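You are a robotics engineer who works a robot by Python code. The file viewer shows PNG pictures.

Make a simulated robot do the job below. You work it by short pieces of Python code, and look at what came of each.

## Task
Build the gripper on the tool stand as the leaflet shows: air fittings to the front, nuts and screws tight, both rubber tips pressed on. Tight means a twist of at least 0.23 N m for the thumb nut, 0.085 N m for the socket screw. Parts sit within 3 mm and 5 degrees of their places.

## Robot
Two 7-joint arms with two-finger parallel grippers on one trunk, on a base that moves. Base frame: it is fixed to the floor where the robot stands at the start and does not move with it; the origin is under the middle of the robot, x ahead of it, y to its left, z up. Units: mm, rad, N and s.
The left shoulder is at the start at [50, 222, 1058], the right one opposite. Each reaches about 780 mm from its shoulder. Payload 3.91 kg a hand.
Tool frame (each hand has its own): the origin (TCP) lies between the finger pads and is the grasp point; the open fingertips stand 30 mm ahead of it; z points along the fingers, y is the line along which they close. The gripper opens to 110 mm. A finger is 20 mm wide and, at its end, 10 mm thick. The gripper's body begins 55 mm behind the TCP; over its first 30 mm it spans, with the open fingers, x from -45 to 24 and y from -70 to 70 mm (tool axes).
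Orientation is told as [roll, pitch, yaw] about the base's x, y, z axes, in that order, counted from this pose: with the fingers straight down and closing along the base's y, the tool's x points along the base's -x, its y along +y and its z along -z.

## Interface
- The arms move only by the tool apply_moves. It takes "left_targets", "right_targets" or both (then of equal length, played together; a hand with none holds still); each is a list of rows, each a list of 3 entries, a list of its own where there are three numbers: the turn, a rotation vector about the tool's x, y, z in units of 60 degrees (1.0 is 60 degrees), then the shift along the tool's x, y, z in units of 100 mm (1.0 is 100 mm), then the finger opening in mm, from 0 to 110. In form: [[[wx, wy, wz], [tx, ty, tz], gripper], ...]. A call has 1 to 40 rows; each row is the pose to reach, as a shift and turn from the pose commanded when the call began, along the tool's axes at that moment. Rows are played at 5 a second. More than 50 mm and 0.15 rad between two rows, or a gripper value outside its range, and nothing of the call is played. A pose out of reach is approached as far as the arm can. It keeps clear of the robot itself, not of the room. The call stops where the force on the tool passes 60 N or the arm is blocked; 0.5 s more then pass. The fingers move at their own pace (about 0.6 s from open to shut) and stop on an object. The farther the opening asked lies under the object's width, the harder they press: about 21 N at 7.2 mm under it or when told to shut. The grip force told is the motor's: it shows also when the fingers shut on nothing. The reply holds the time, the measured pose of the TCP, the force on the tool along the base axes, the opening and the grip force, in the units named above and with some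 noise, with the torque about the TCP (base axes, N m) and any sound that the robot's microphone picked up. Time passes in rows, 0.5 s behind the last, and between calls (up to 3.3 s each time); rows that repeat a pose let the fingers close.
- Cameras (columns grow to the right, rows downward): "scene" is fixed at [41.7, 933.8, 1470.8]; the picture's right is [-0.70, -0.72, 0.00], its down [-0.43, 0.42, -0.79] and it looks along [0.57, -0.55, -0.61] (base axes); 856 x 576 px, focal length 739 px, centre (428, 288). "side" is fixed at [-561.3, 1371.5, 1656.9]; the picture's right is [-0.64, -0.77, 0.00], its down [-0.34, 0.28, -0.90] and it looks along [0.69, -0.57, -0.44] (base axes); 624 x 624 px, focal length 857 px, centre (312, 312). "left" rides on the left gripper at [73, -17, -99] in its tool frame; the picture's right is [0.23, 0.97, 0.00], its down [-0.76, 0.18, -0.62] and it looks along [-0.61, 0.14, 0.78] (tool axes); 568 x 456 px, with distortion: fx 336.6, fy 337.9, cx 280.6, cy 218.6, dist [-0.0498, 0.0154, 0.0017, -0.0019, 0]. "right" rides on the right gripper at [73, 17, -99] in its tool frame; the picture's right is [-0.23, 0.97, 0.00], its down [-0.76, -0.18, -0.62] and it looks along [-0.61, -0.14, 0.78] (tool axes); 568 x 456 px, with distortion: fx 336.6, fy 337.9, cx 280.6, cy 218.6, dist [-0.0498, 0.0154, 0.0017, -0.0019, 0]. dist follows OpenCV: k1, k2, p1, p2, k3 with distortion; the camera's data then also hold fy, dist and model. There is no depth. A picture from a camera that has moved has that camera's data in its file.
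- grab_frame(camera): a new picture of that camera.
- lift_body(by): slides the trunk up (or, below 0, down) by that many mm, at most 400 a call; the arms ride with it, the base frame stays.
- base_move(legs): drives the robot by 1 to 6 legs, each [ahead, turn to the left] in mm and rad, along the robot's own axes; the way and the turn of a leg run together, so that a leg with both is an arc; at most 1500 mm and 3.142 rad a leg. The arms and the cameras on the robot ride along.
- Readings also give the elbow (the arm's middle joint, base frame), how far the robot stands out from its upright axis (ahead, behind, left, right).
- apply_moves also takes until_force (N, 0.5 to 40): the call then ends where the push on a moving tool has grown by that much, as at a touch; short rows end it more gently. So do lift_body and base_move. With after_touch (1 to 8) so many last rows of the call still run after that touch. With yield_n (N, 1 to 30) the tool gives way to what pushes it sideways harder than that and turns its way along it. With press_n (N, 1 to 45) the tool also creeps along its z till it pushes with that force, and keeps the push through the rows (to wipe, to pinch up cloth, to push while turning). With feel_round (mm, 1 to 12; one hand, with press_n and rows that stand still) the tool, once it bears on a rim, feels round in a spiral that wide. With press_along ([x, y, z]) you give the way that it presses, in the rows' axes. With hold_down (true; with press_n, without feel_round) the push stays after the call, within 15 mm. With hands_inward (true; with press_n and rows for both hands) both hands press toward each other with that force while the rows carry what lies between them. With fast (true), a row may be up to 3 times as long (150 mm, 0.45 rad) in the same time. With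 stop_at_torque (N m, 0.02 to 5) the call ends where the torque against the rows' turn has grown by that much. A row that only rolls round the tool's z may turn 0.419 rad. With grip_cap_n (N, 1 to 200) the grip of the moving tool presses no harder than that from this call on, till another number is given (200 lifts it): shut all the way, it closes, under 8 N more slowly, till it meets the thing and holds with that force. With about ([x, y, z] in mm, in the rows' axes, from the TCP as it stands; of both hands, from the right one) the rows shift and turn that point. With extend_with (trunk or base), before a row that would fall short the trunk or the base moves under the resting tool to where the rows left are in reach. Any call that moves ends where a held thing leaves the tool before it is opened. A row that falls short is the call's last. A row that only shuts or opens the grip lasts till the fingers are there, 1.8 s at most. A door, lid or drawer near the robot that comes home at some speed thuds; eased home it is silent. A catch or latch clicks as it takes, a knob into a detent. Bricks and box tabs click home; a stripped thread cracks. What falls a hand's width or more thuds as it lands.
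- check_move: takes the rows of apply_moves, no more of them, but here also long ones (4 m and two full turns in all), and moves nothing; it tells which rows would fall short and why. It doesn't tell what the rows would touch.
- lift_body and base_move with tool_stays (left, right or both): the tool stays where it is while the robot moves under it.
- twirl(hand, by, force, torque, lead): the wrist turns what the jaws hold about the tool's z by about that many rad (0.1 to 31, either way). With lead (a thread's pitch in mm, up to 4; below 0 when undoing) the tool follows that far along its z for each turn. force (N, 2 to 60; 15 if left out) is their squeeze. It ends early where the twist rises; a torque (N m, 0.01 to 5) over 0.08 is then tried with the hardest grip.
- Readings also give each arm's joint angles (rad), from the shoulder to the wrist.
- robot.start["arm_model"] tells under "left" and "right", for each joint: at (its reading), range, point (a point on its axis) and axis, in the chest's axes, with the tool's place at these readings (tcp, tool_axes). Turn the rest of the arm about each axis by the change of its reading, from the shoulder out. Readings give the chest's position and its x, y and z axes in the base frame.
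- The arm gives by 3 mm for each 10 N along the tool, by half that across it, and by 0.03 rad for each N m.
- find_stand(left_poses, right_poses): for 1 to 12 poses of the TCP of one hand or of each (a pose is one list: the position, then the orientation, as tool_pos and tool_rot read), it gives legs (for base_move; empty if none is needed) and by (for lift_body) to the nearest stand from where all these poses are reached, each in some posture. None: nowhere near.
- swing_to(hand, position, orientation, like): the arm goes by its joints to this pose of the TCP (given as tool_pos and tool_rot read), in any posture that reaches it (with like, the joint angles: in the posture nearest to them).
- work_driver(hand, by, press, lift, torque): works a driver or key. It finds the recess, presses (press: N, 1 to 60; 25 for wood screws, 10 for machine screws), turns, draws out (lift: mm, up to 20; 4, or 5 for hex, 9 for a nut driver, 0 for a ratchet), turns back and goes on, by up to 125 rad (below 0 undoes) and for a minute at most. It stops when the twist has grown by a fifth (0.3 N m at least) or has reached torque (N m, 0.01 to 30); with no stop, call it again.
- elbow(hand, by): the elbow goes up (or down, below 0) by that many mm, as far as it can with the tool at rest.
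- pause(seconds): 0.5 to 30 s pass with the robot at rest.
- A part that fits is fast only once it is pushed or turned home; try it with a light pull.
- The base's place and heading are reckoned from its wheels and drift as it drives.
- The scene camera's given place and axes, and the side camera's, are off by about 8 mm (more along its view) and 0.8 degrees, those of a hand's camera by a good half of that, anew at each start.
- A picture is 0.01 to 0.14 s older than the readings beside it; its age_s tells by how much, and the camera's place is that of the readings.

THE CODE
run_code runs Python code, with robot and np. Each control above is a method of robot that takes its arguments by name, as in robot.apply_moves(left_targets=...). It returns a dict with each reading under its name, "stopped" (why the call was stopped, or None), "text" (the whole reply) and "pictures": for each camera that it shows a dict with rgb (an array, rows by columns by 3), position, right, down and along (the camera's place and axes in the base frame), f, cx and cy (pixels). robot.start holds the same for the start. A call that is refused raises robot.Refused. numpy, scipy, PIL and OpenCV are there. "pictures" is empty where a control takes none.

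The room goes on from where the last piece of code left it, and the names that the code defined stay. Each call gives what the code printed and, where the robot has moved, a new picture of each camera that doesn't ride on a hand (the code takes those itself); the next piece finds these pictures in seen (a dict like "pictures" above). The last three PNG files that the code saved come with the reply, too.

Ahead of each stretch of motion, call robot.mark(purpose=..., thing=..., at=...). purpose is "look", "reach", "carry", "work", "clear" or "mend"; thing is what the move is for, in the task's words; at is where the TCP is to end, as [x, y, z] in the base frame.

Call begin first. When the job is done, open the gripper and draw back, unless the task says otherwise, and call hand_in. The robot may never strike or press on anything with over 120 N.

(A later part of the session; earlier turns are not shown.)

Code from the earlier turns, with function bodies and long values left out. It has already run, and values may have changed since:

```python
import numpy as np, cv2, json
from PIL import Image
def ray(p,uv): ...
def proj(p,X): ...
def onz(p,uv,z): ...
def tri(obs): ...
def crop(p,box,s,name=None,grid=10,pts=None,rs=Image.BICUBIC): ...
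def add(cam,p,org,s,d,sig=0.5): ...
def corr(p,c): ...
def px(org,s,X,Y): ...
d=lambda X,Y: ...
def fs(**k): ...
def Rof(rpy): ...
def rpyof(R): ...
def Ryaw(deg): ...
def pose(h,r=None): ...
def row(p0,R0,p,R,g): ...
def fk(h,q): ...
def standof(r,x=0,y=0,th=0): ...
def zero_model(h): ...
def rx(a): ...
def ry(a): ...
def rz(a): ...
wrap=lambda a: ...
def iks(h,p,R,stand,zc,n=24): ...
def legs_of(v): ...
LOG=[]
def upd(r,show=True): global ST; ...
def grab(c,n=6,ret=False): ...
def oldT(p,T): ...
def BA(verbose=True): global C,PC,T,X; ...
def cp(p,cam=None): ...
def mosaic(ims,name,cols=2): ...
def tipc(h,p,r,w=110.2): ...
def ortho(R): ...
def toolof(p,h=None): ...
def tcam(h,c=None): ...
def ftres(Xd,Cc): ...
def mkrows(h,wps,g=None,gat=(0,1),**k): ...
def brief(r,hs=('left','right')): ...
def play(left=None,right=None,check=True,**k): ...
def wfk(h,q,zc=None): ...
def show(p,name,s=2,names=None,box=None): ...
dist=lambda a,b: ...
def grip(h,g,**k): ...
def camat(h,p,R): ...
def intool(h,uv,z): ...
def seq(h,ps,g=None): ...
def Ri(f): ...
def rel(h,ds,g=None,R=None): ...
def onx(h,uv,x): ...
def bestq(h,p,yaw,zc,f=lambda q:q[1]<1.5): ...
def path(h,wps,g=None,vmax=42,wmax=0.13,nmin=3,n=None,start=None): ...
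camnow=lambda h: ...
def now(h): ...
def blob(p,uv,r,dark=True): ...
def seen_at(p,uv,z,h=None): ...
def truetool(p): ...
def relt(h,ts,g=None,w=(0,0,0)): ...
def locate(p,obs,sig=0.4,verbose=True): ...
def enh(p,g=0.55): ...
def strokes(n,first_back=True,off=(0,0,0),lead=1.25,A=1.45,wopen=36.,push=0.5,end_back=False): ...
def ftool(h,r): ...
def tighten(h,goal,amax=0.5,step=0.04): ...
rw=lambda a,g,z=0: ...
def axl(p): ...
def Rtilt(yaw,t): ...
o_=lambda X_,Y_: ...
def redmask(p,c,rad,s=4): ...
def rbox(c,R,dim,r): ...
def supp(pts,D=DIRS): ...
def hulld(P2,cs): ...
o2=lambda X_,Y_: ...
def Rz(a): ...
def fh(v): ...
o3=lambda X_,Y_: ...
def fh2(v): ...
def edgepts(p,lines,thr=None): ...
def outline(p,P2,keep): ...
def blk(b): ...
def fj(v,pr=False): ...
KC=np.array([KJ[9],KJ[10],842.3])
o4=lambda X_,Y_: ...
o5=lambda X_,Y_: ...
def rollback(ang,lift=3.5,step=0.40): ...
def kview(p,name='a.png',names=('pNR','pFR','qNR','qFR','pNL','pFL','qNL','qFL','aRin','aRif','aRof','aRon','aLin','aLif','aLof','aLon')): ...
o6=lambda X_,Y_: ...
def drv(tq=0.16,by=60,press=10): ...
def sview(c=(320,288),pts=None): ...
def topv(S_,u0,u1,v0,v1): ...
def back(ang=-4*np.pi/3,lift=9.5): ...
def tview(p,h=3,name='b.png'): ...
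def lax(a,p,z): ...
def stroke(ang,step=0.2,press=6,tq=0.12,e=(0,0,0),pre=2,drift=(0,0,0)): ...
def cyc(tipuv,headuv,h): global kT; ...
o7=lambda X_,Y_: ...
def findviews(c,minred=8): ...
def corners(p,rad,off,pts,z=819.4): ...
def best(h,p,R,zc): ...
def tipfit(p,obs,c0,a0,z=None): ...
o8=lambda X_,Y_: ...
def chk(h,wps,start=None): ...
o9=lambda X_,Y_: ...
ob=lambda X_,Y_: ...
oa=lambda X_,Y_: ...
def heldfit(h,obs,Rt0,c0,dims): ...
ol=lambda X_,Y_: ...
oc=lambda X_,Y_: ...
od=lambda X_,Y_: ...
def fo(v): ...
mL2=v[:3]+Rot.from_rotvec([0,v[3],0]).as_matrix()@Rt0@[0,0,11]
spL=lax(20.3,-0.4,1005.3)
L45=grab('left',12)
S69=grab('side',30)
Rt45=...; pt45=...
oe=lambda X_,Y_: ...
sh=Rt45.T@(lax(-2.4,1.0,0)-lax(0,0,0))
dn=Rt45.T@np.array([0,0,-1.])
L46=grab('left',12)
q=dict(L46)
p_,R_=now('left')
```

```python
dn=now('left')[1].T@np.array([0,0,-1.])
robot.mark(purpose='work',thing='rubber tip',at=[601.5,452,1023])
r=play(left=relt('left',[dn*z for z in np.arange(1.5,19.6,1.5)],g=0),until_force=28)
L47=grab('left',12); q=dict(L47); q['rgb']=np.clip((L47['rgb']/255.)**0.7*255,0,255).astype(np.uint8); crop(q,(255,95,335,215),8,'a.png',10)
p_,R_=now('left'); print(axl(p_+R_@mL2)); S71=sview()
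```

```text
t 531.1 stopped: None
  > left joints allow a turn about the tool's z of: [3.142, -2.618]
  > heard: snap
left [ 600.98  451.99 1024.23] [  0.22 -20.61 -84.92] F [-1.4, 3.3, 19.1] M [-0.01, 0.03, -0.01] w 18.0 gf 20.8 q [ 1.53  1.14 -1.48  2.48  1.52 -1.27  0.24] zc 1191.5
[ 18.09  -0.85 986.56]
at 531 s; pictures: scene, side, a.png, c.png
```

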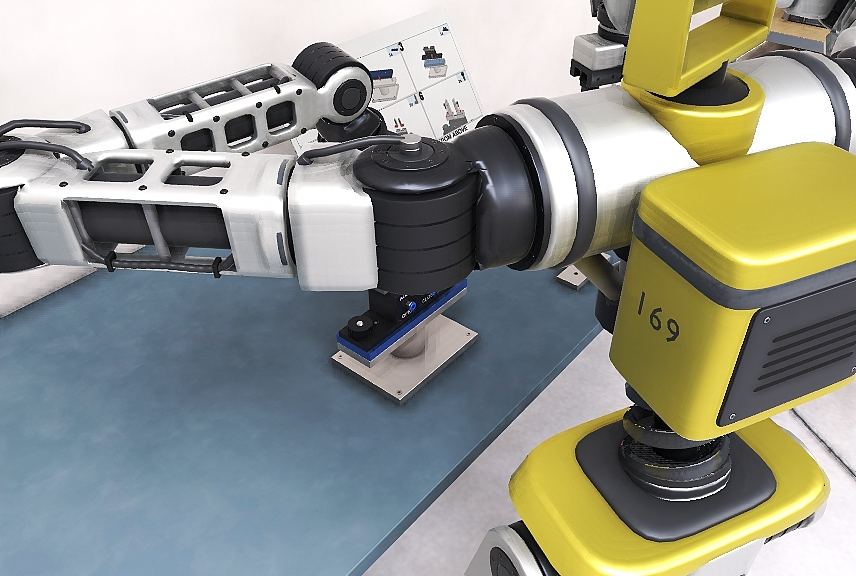

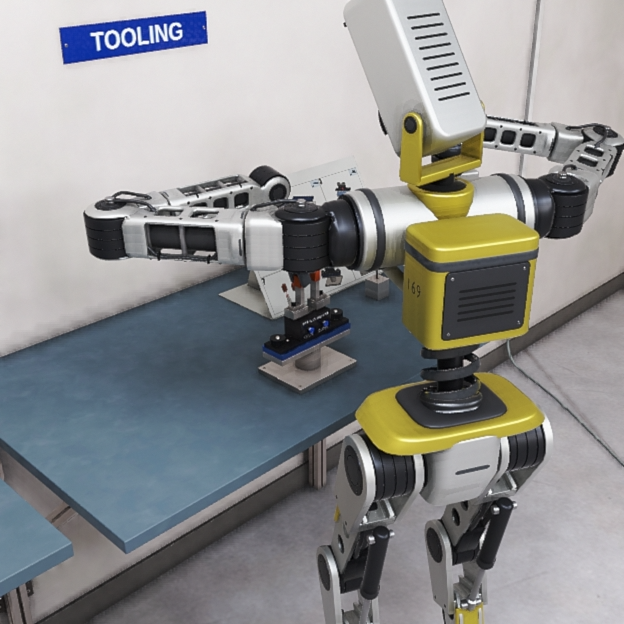

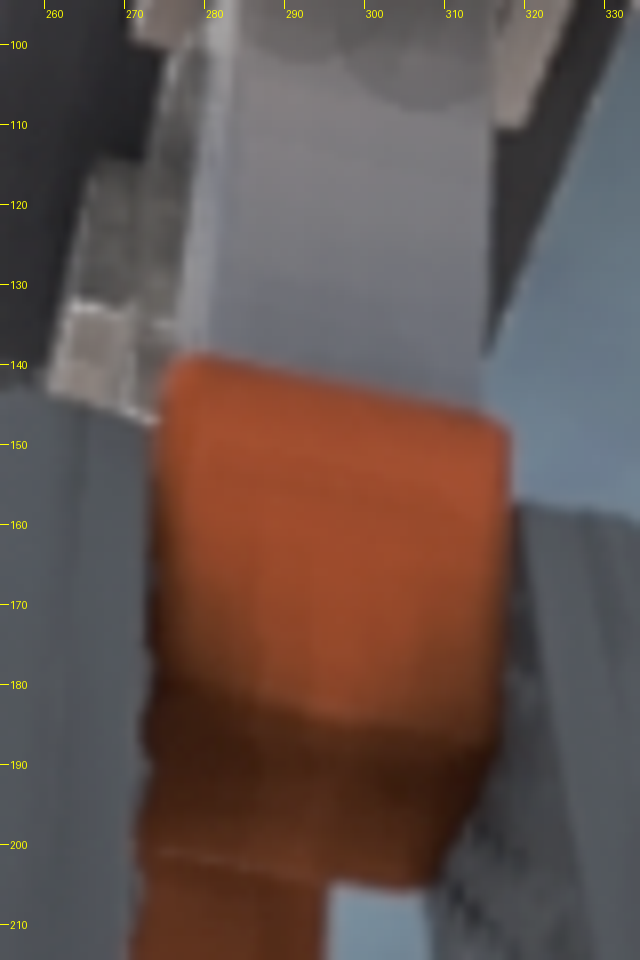

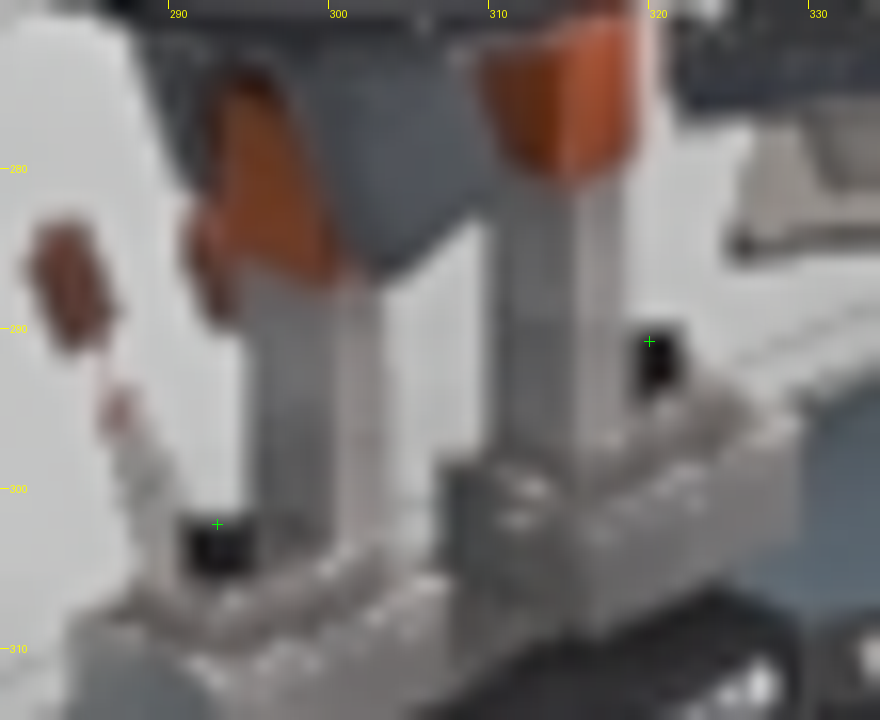

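```python
robot.mark(purpose='clear',thing='rubber tip',at=[601,452,1025])
r=play(left=relt('left',[-dn*z for z in(3.5,7,9.3,9.3)],g=0))
```

```text
t 532.0 stopped: None
  > left joints allow a turn about the tool's z of: [3.142, -2.618]
left [ 601.35  451.23 1024.95] [ -0.1  -20.04 -84.75] F [0.8, -0.4, -4.2] M [-0.01, -0.02, -0.02] w 18.0 gf 20.5 q [ 1.53  1.13 -1.48  2.48  1.53 -1.28  0.25] zc 1190.2
at 532 s; pictures: scene, side
```

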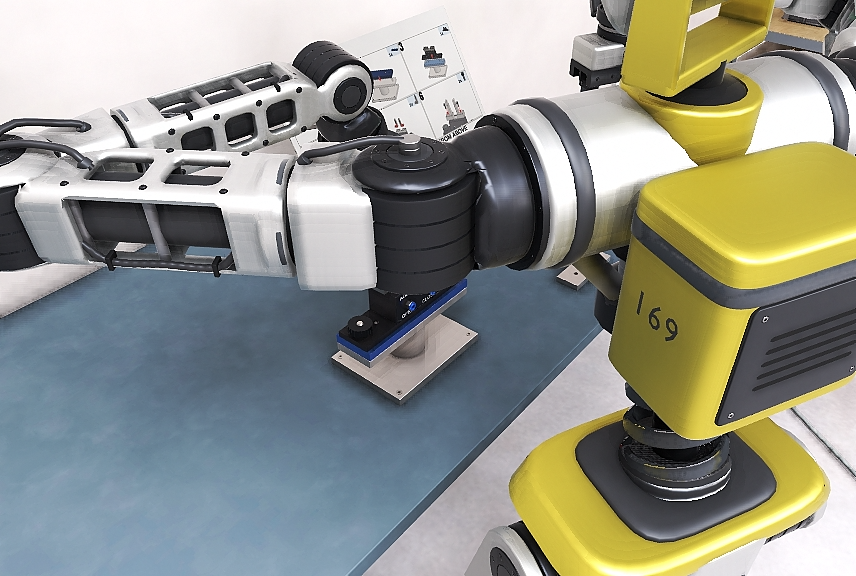

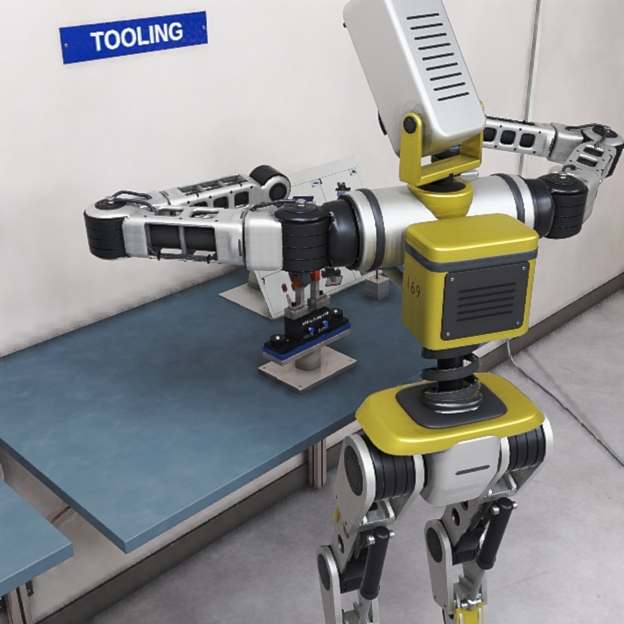

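```python
p0,R0=now('left'); p1=p0-R0[:,2]*20; pe=np.array([660,545,1130.]); Re=Rtilt(-100,20)
_,ps=path('left',[(p0-R0[:,2]*52+[3,0,0],R0),(pe,Re)],vmax=32,start=(p1,R0))
Lr=relt('left',[(0,0,0)],g=34)+[row(p0,R0,p0-R0[:,2]*6,R0,36),row(p0,R0,p1,R0,40)]+[row(p0,R0,p,R,min(46+8*i,80)) for i,(p,R) in enumerate(ps)]
robot.mark(purpose='clear',thing='rubber tip',at=[660,545,1130])
r=play(left=Lr)
L48=grab('left',16); R70=grab('right',8); S72=grab('side',24); SC2=grab('scene',8)
crop(L48,(170,0,400,230),4,'a.png',0); crop(S72,(200,230,420,420),5,'b.png',0); Image.fromarray(R70['rgb']).resize((1136,912),Image.BICUBIC).save('c.png')
```

```text
t 535.1 stopped: None
  > left joints allow a turn about the tool's z of: [2.443, -3.491]
left [ 659.03  545.86 1130.53] [  0.06 -20.01 -99.87] F [0.4, -0.8, -0.2] M [-0.01, 0.02, 0.01] w 80.1 gf 0.0 q [ 1.67  1.38 -1.23  2.19  2.03 -1.61 -0.48] zc 1190.5
at 535 s; pictures: scene, side, a.png, b.png, c.png
```

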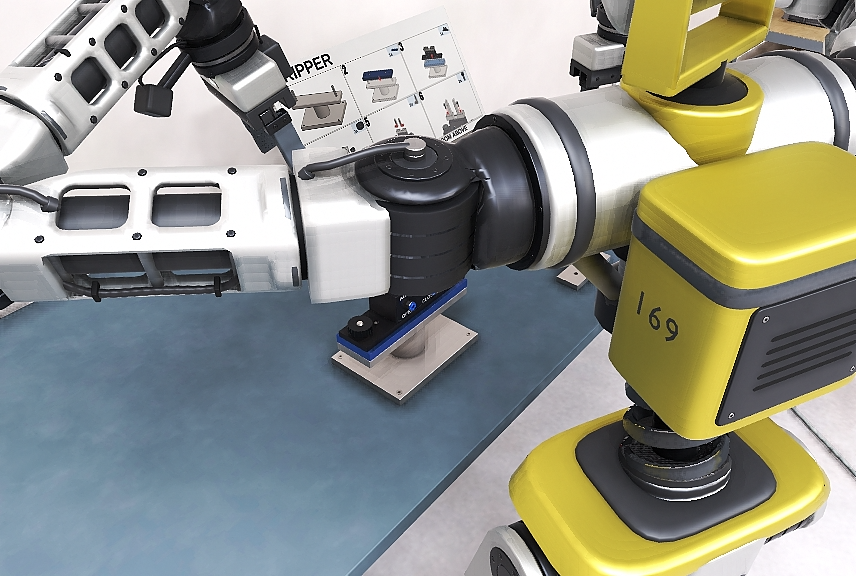

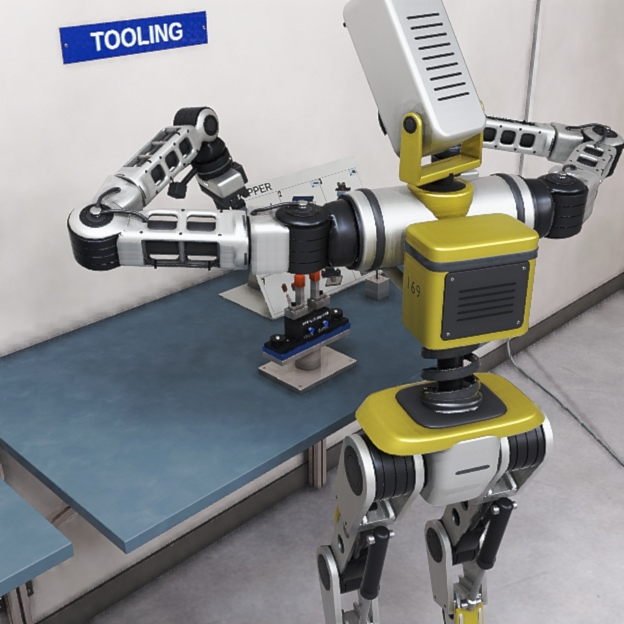

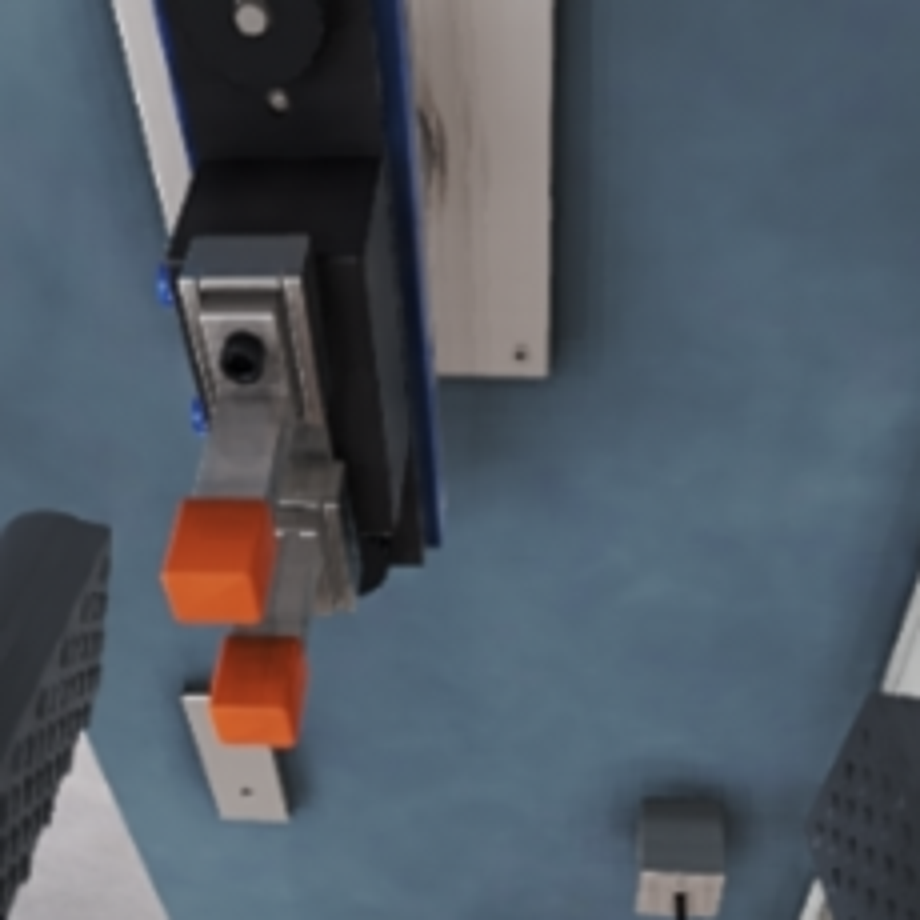

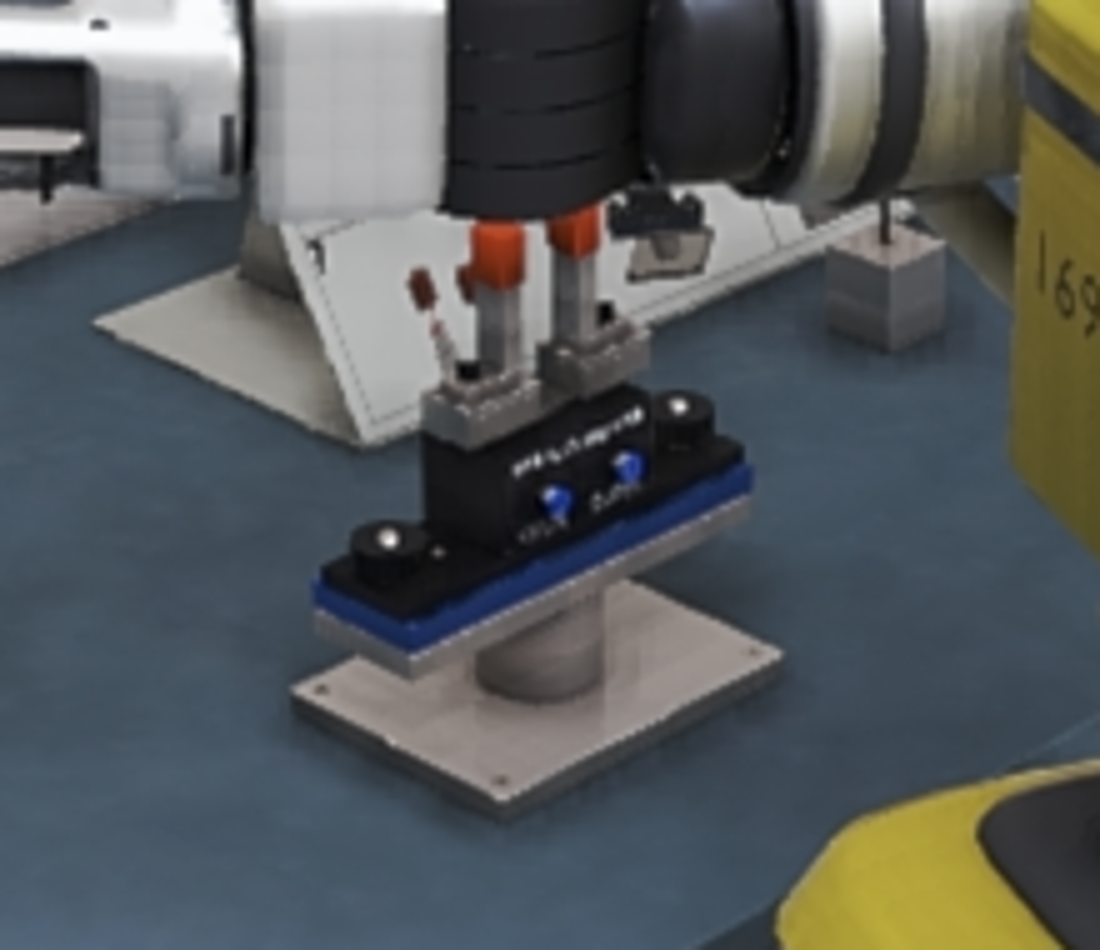

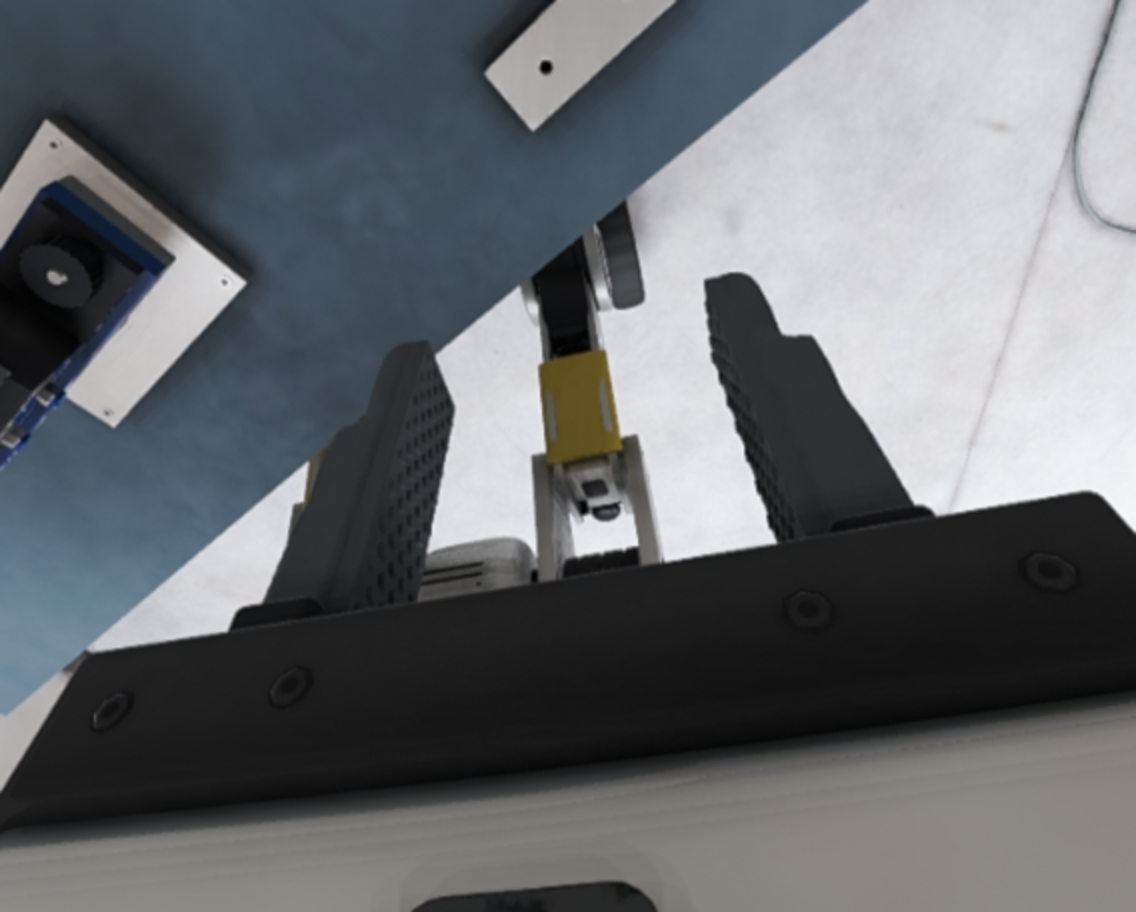

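```python
of=lambda X_,Y_:px((170,0),4,X_,Y_)
pt48,Rt48=locate(L48,[('stL',of(251,18)),('qFR',of(519,354)),('pFR',of(549,377)),('aLon',of(178,278)),('aLof',of(303,277)),(KC,of(681,896))])
for nm,c in(('L',[(160,570),(261,569),(265,624),(171,622)]),('R',[(208,700),(294,700),(295,748),(216,743)])):
    P=np.array([onz(cp(L48),of(*u_),1009.3) for u_ in c]); d_=P[1]-P[0]+P[2]-P[3]
    print(nm,axl(P.mean(0)),round(float(np.degrees(np.arctan2(d_[1],d_[0]))),1))
Image.fromarray(L48['rgb']).resize((1136,912),Image.BICUBIC).save('a.png')
print([l.split('\n')[0]+' '+[x for x in l.split('\n') if x.startswith('heard')][0] for l in LOG if 'heard' in l])
```

```text
resid [ 0.2 -0.6  0.6  0.  -0.3 -0.1  0.2  0.4 -0.6  0.2 -0.2 -0.1] corr [-0.5   0.34 -0.23] [ 1.27 -0.89  0.26]
L [  20.04   -0.5  1009.3 ] 6.4
R [ -20.5     0.33 1009.3 ] 5.1
['clock: 516.9 heard: snap', 'clock: 531.1 heard: snap']
at 535 s; pictures: a.png
```

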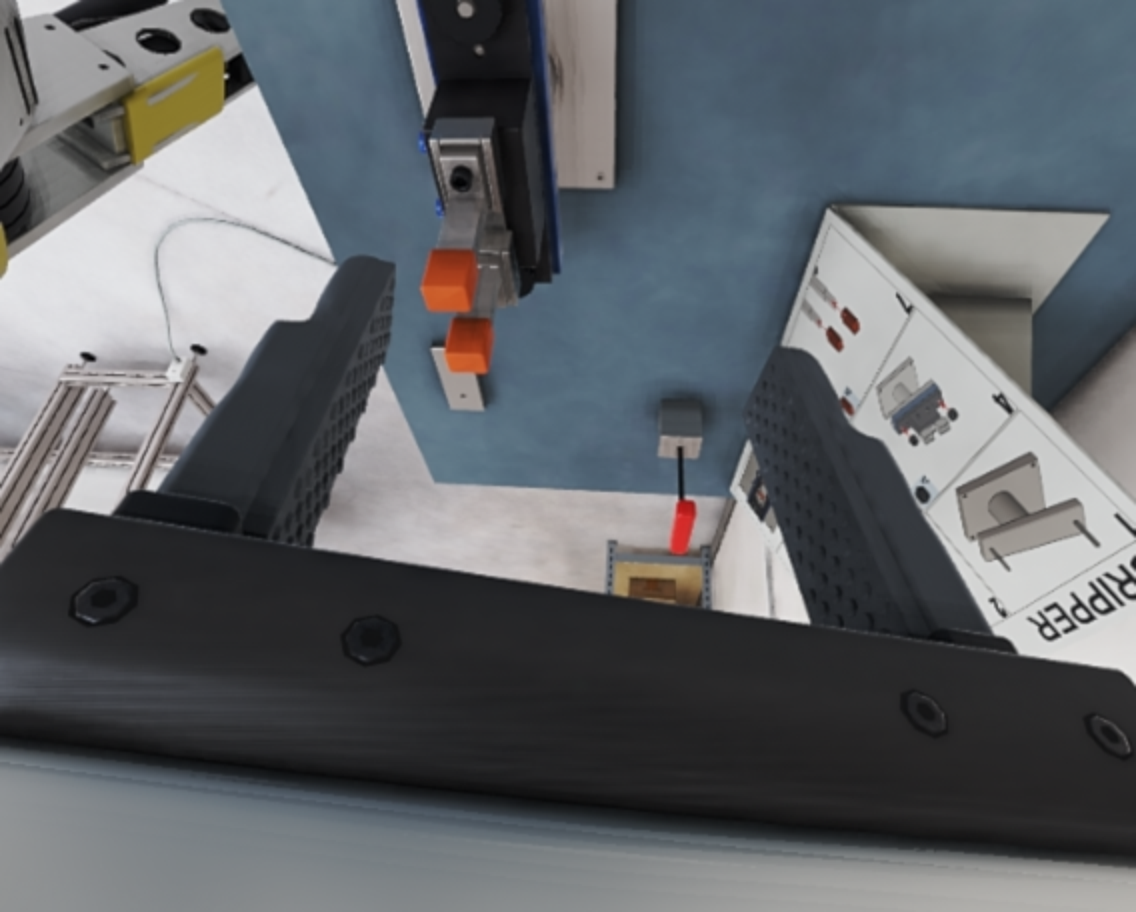

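Request:
hand_in()

```text
Handed in.
```

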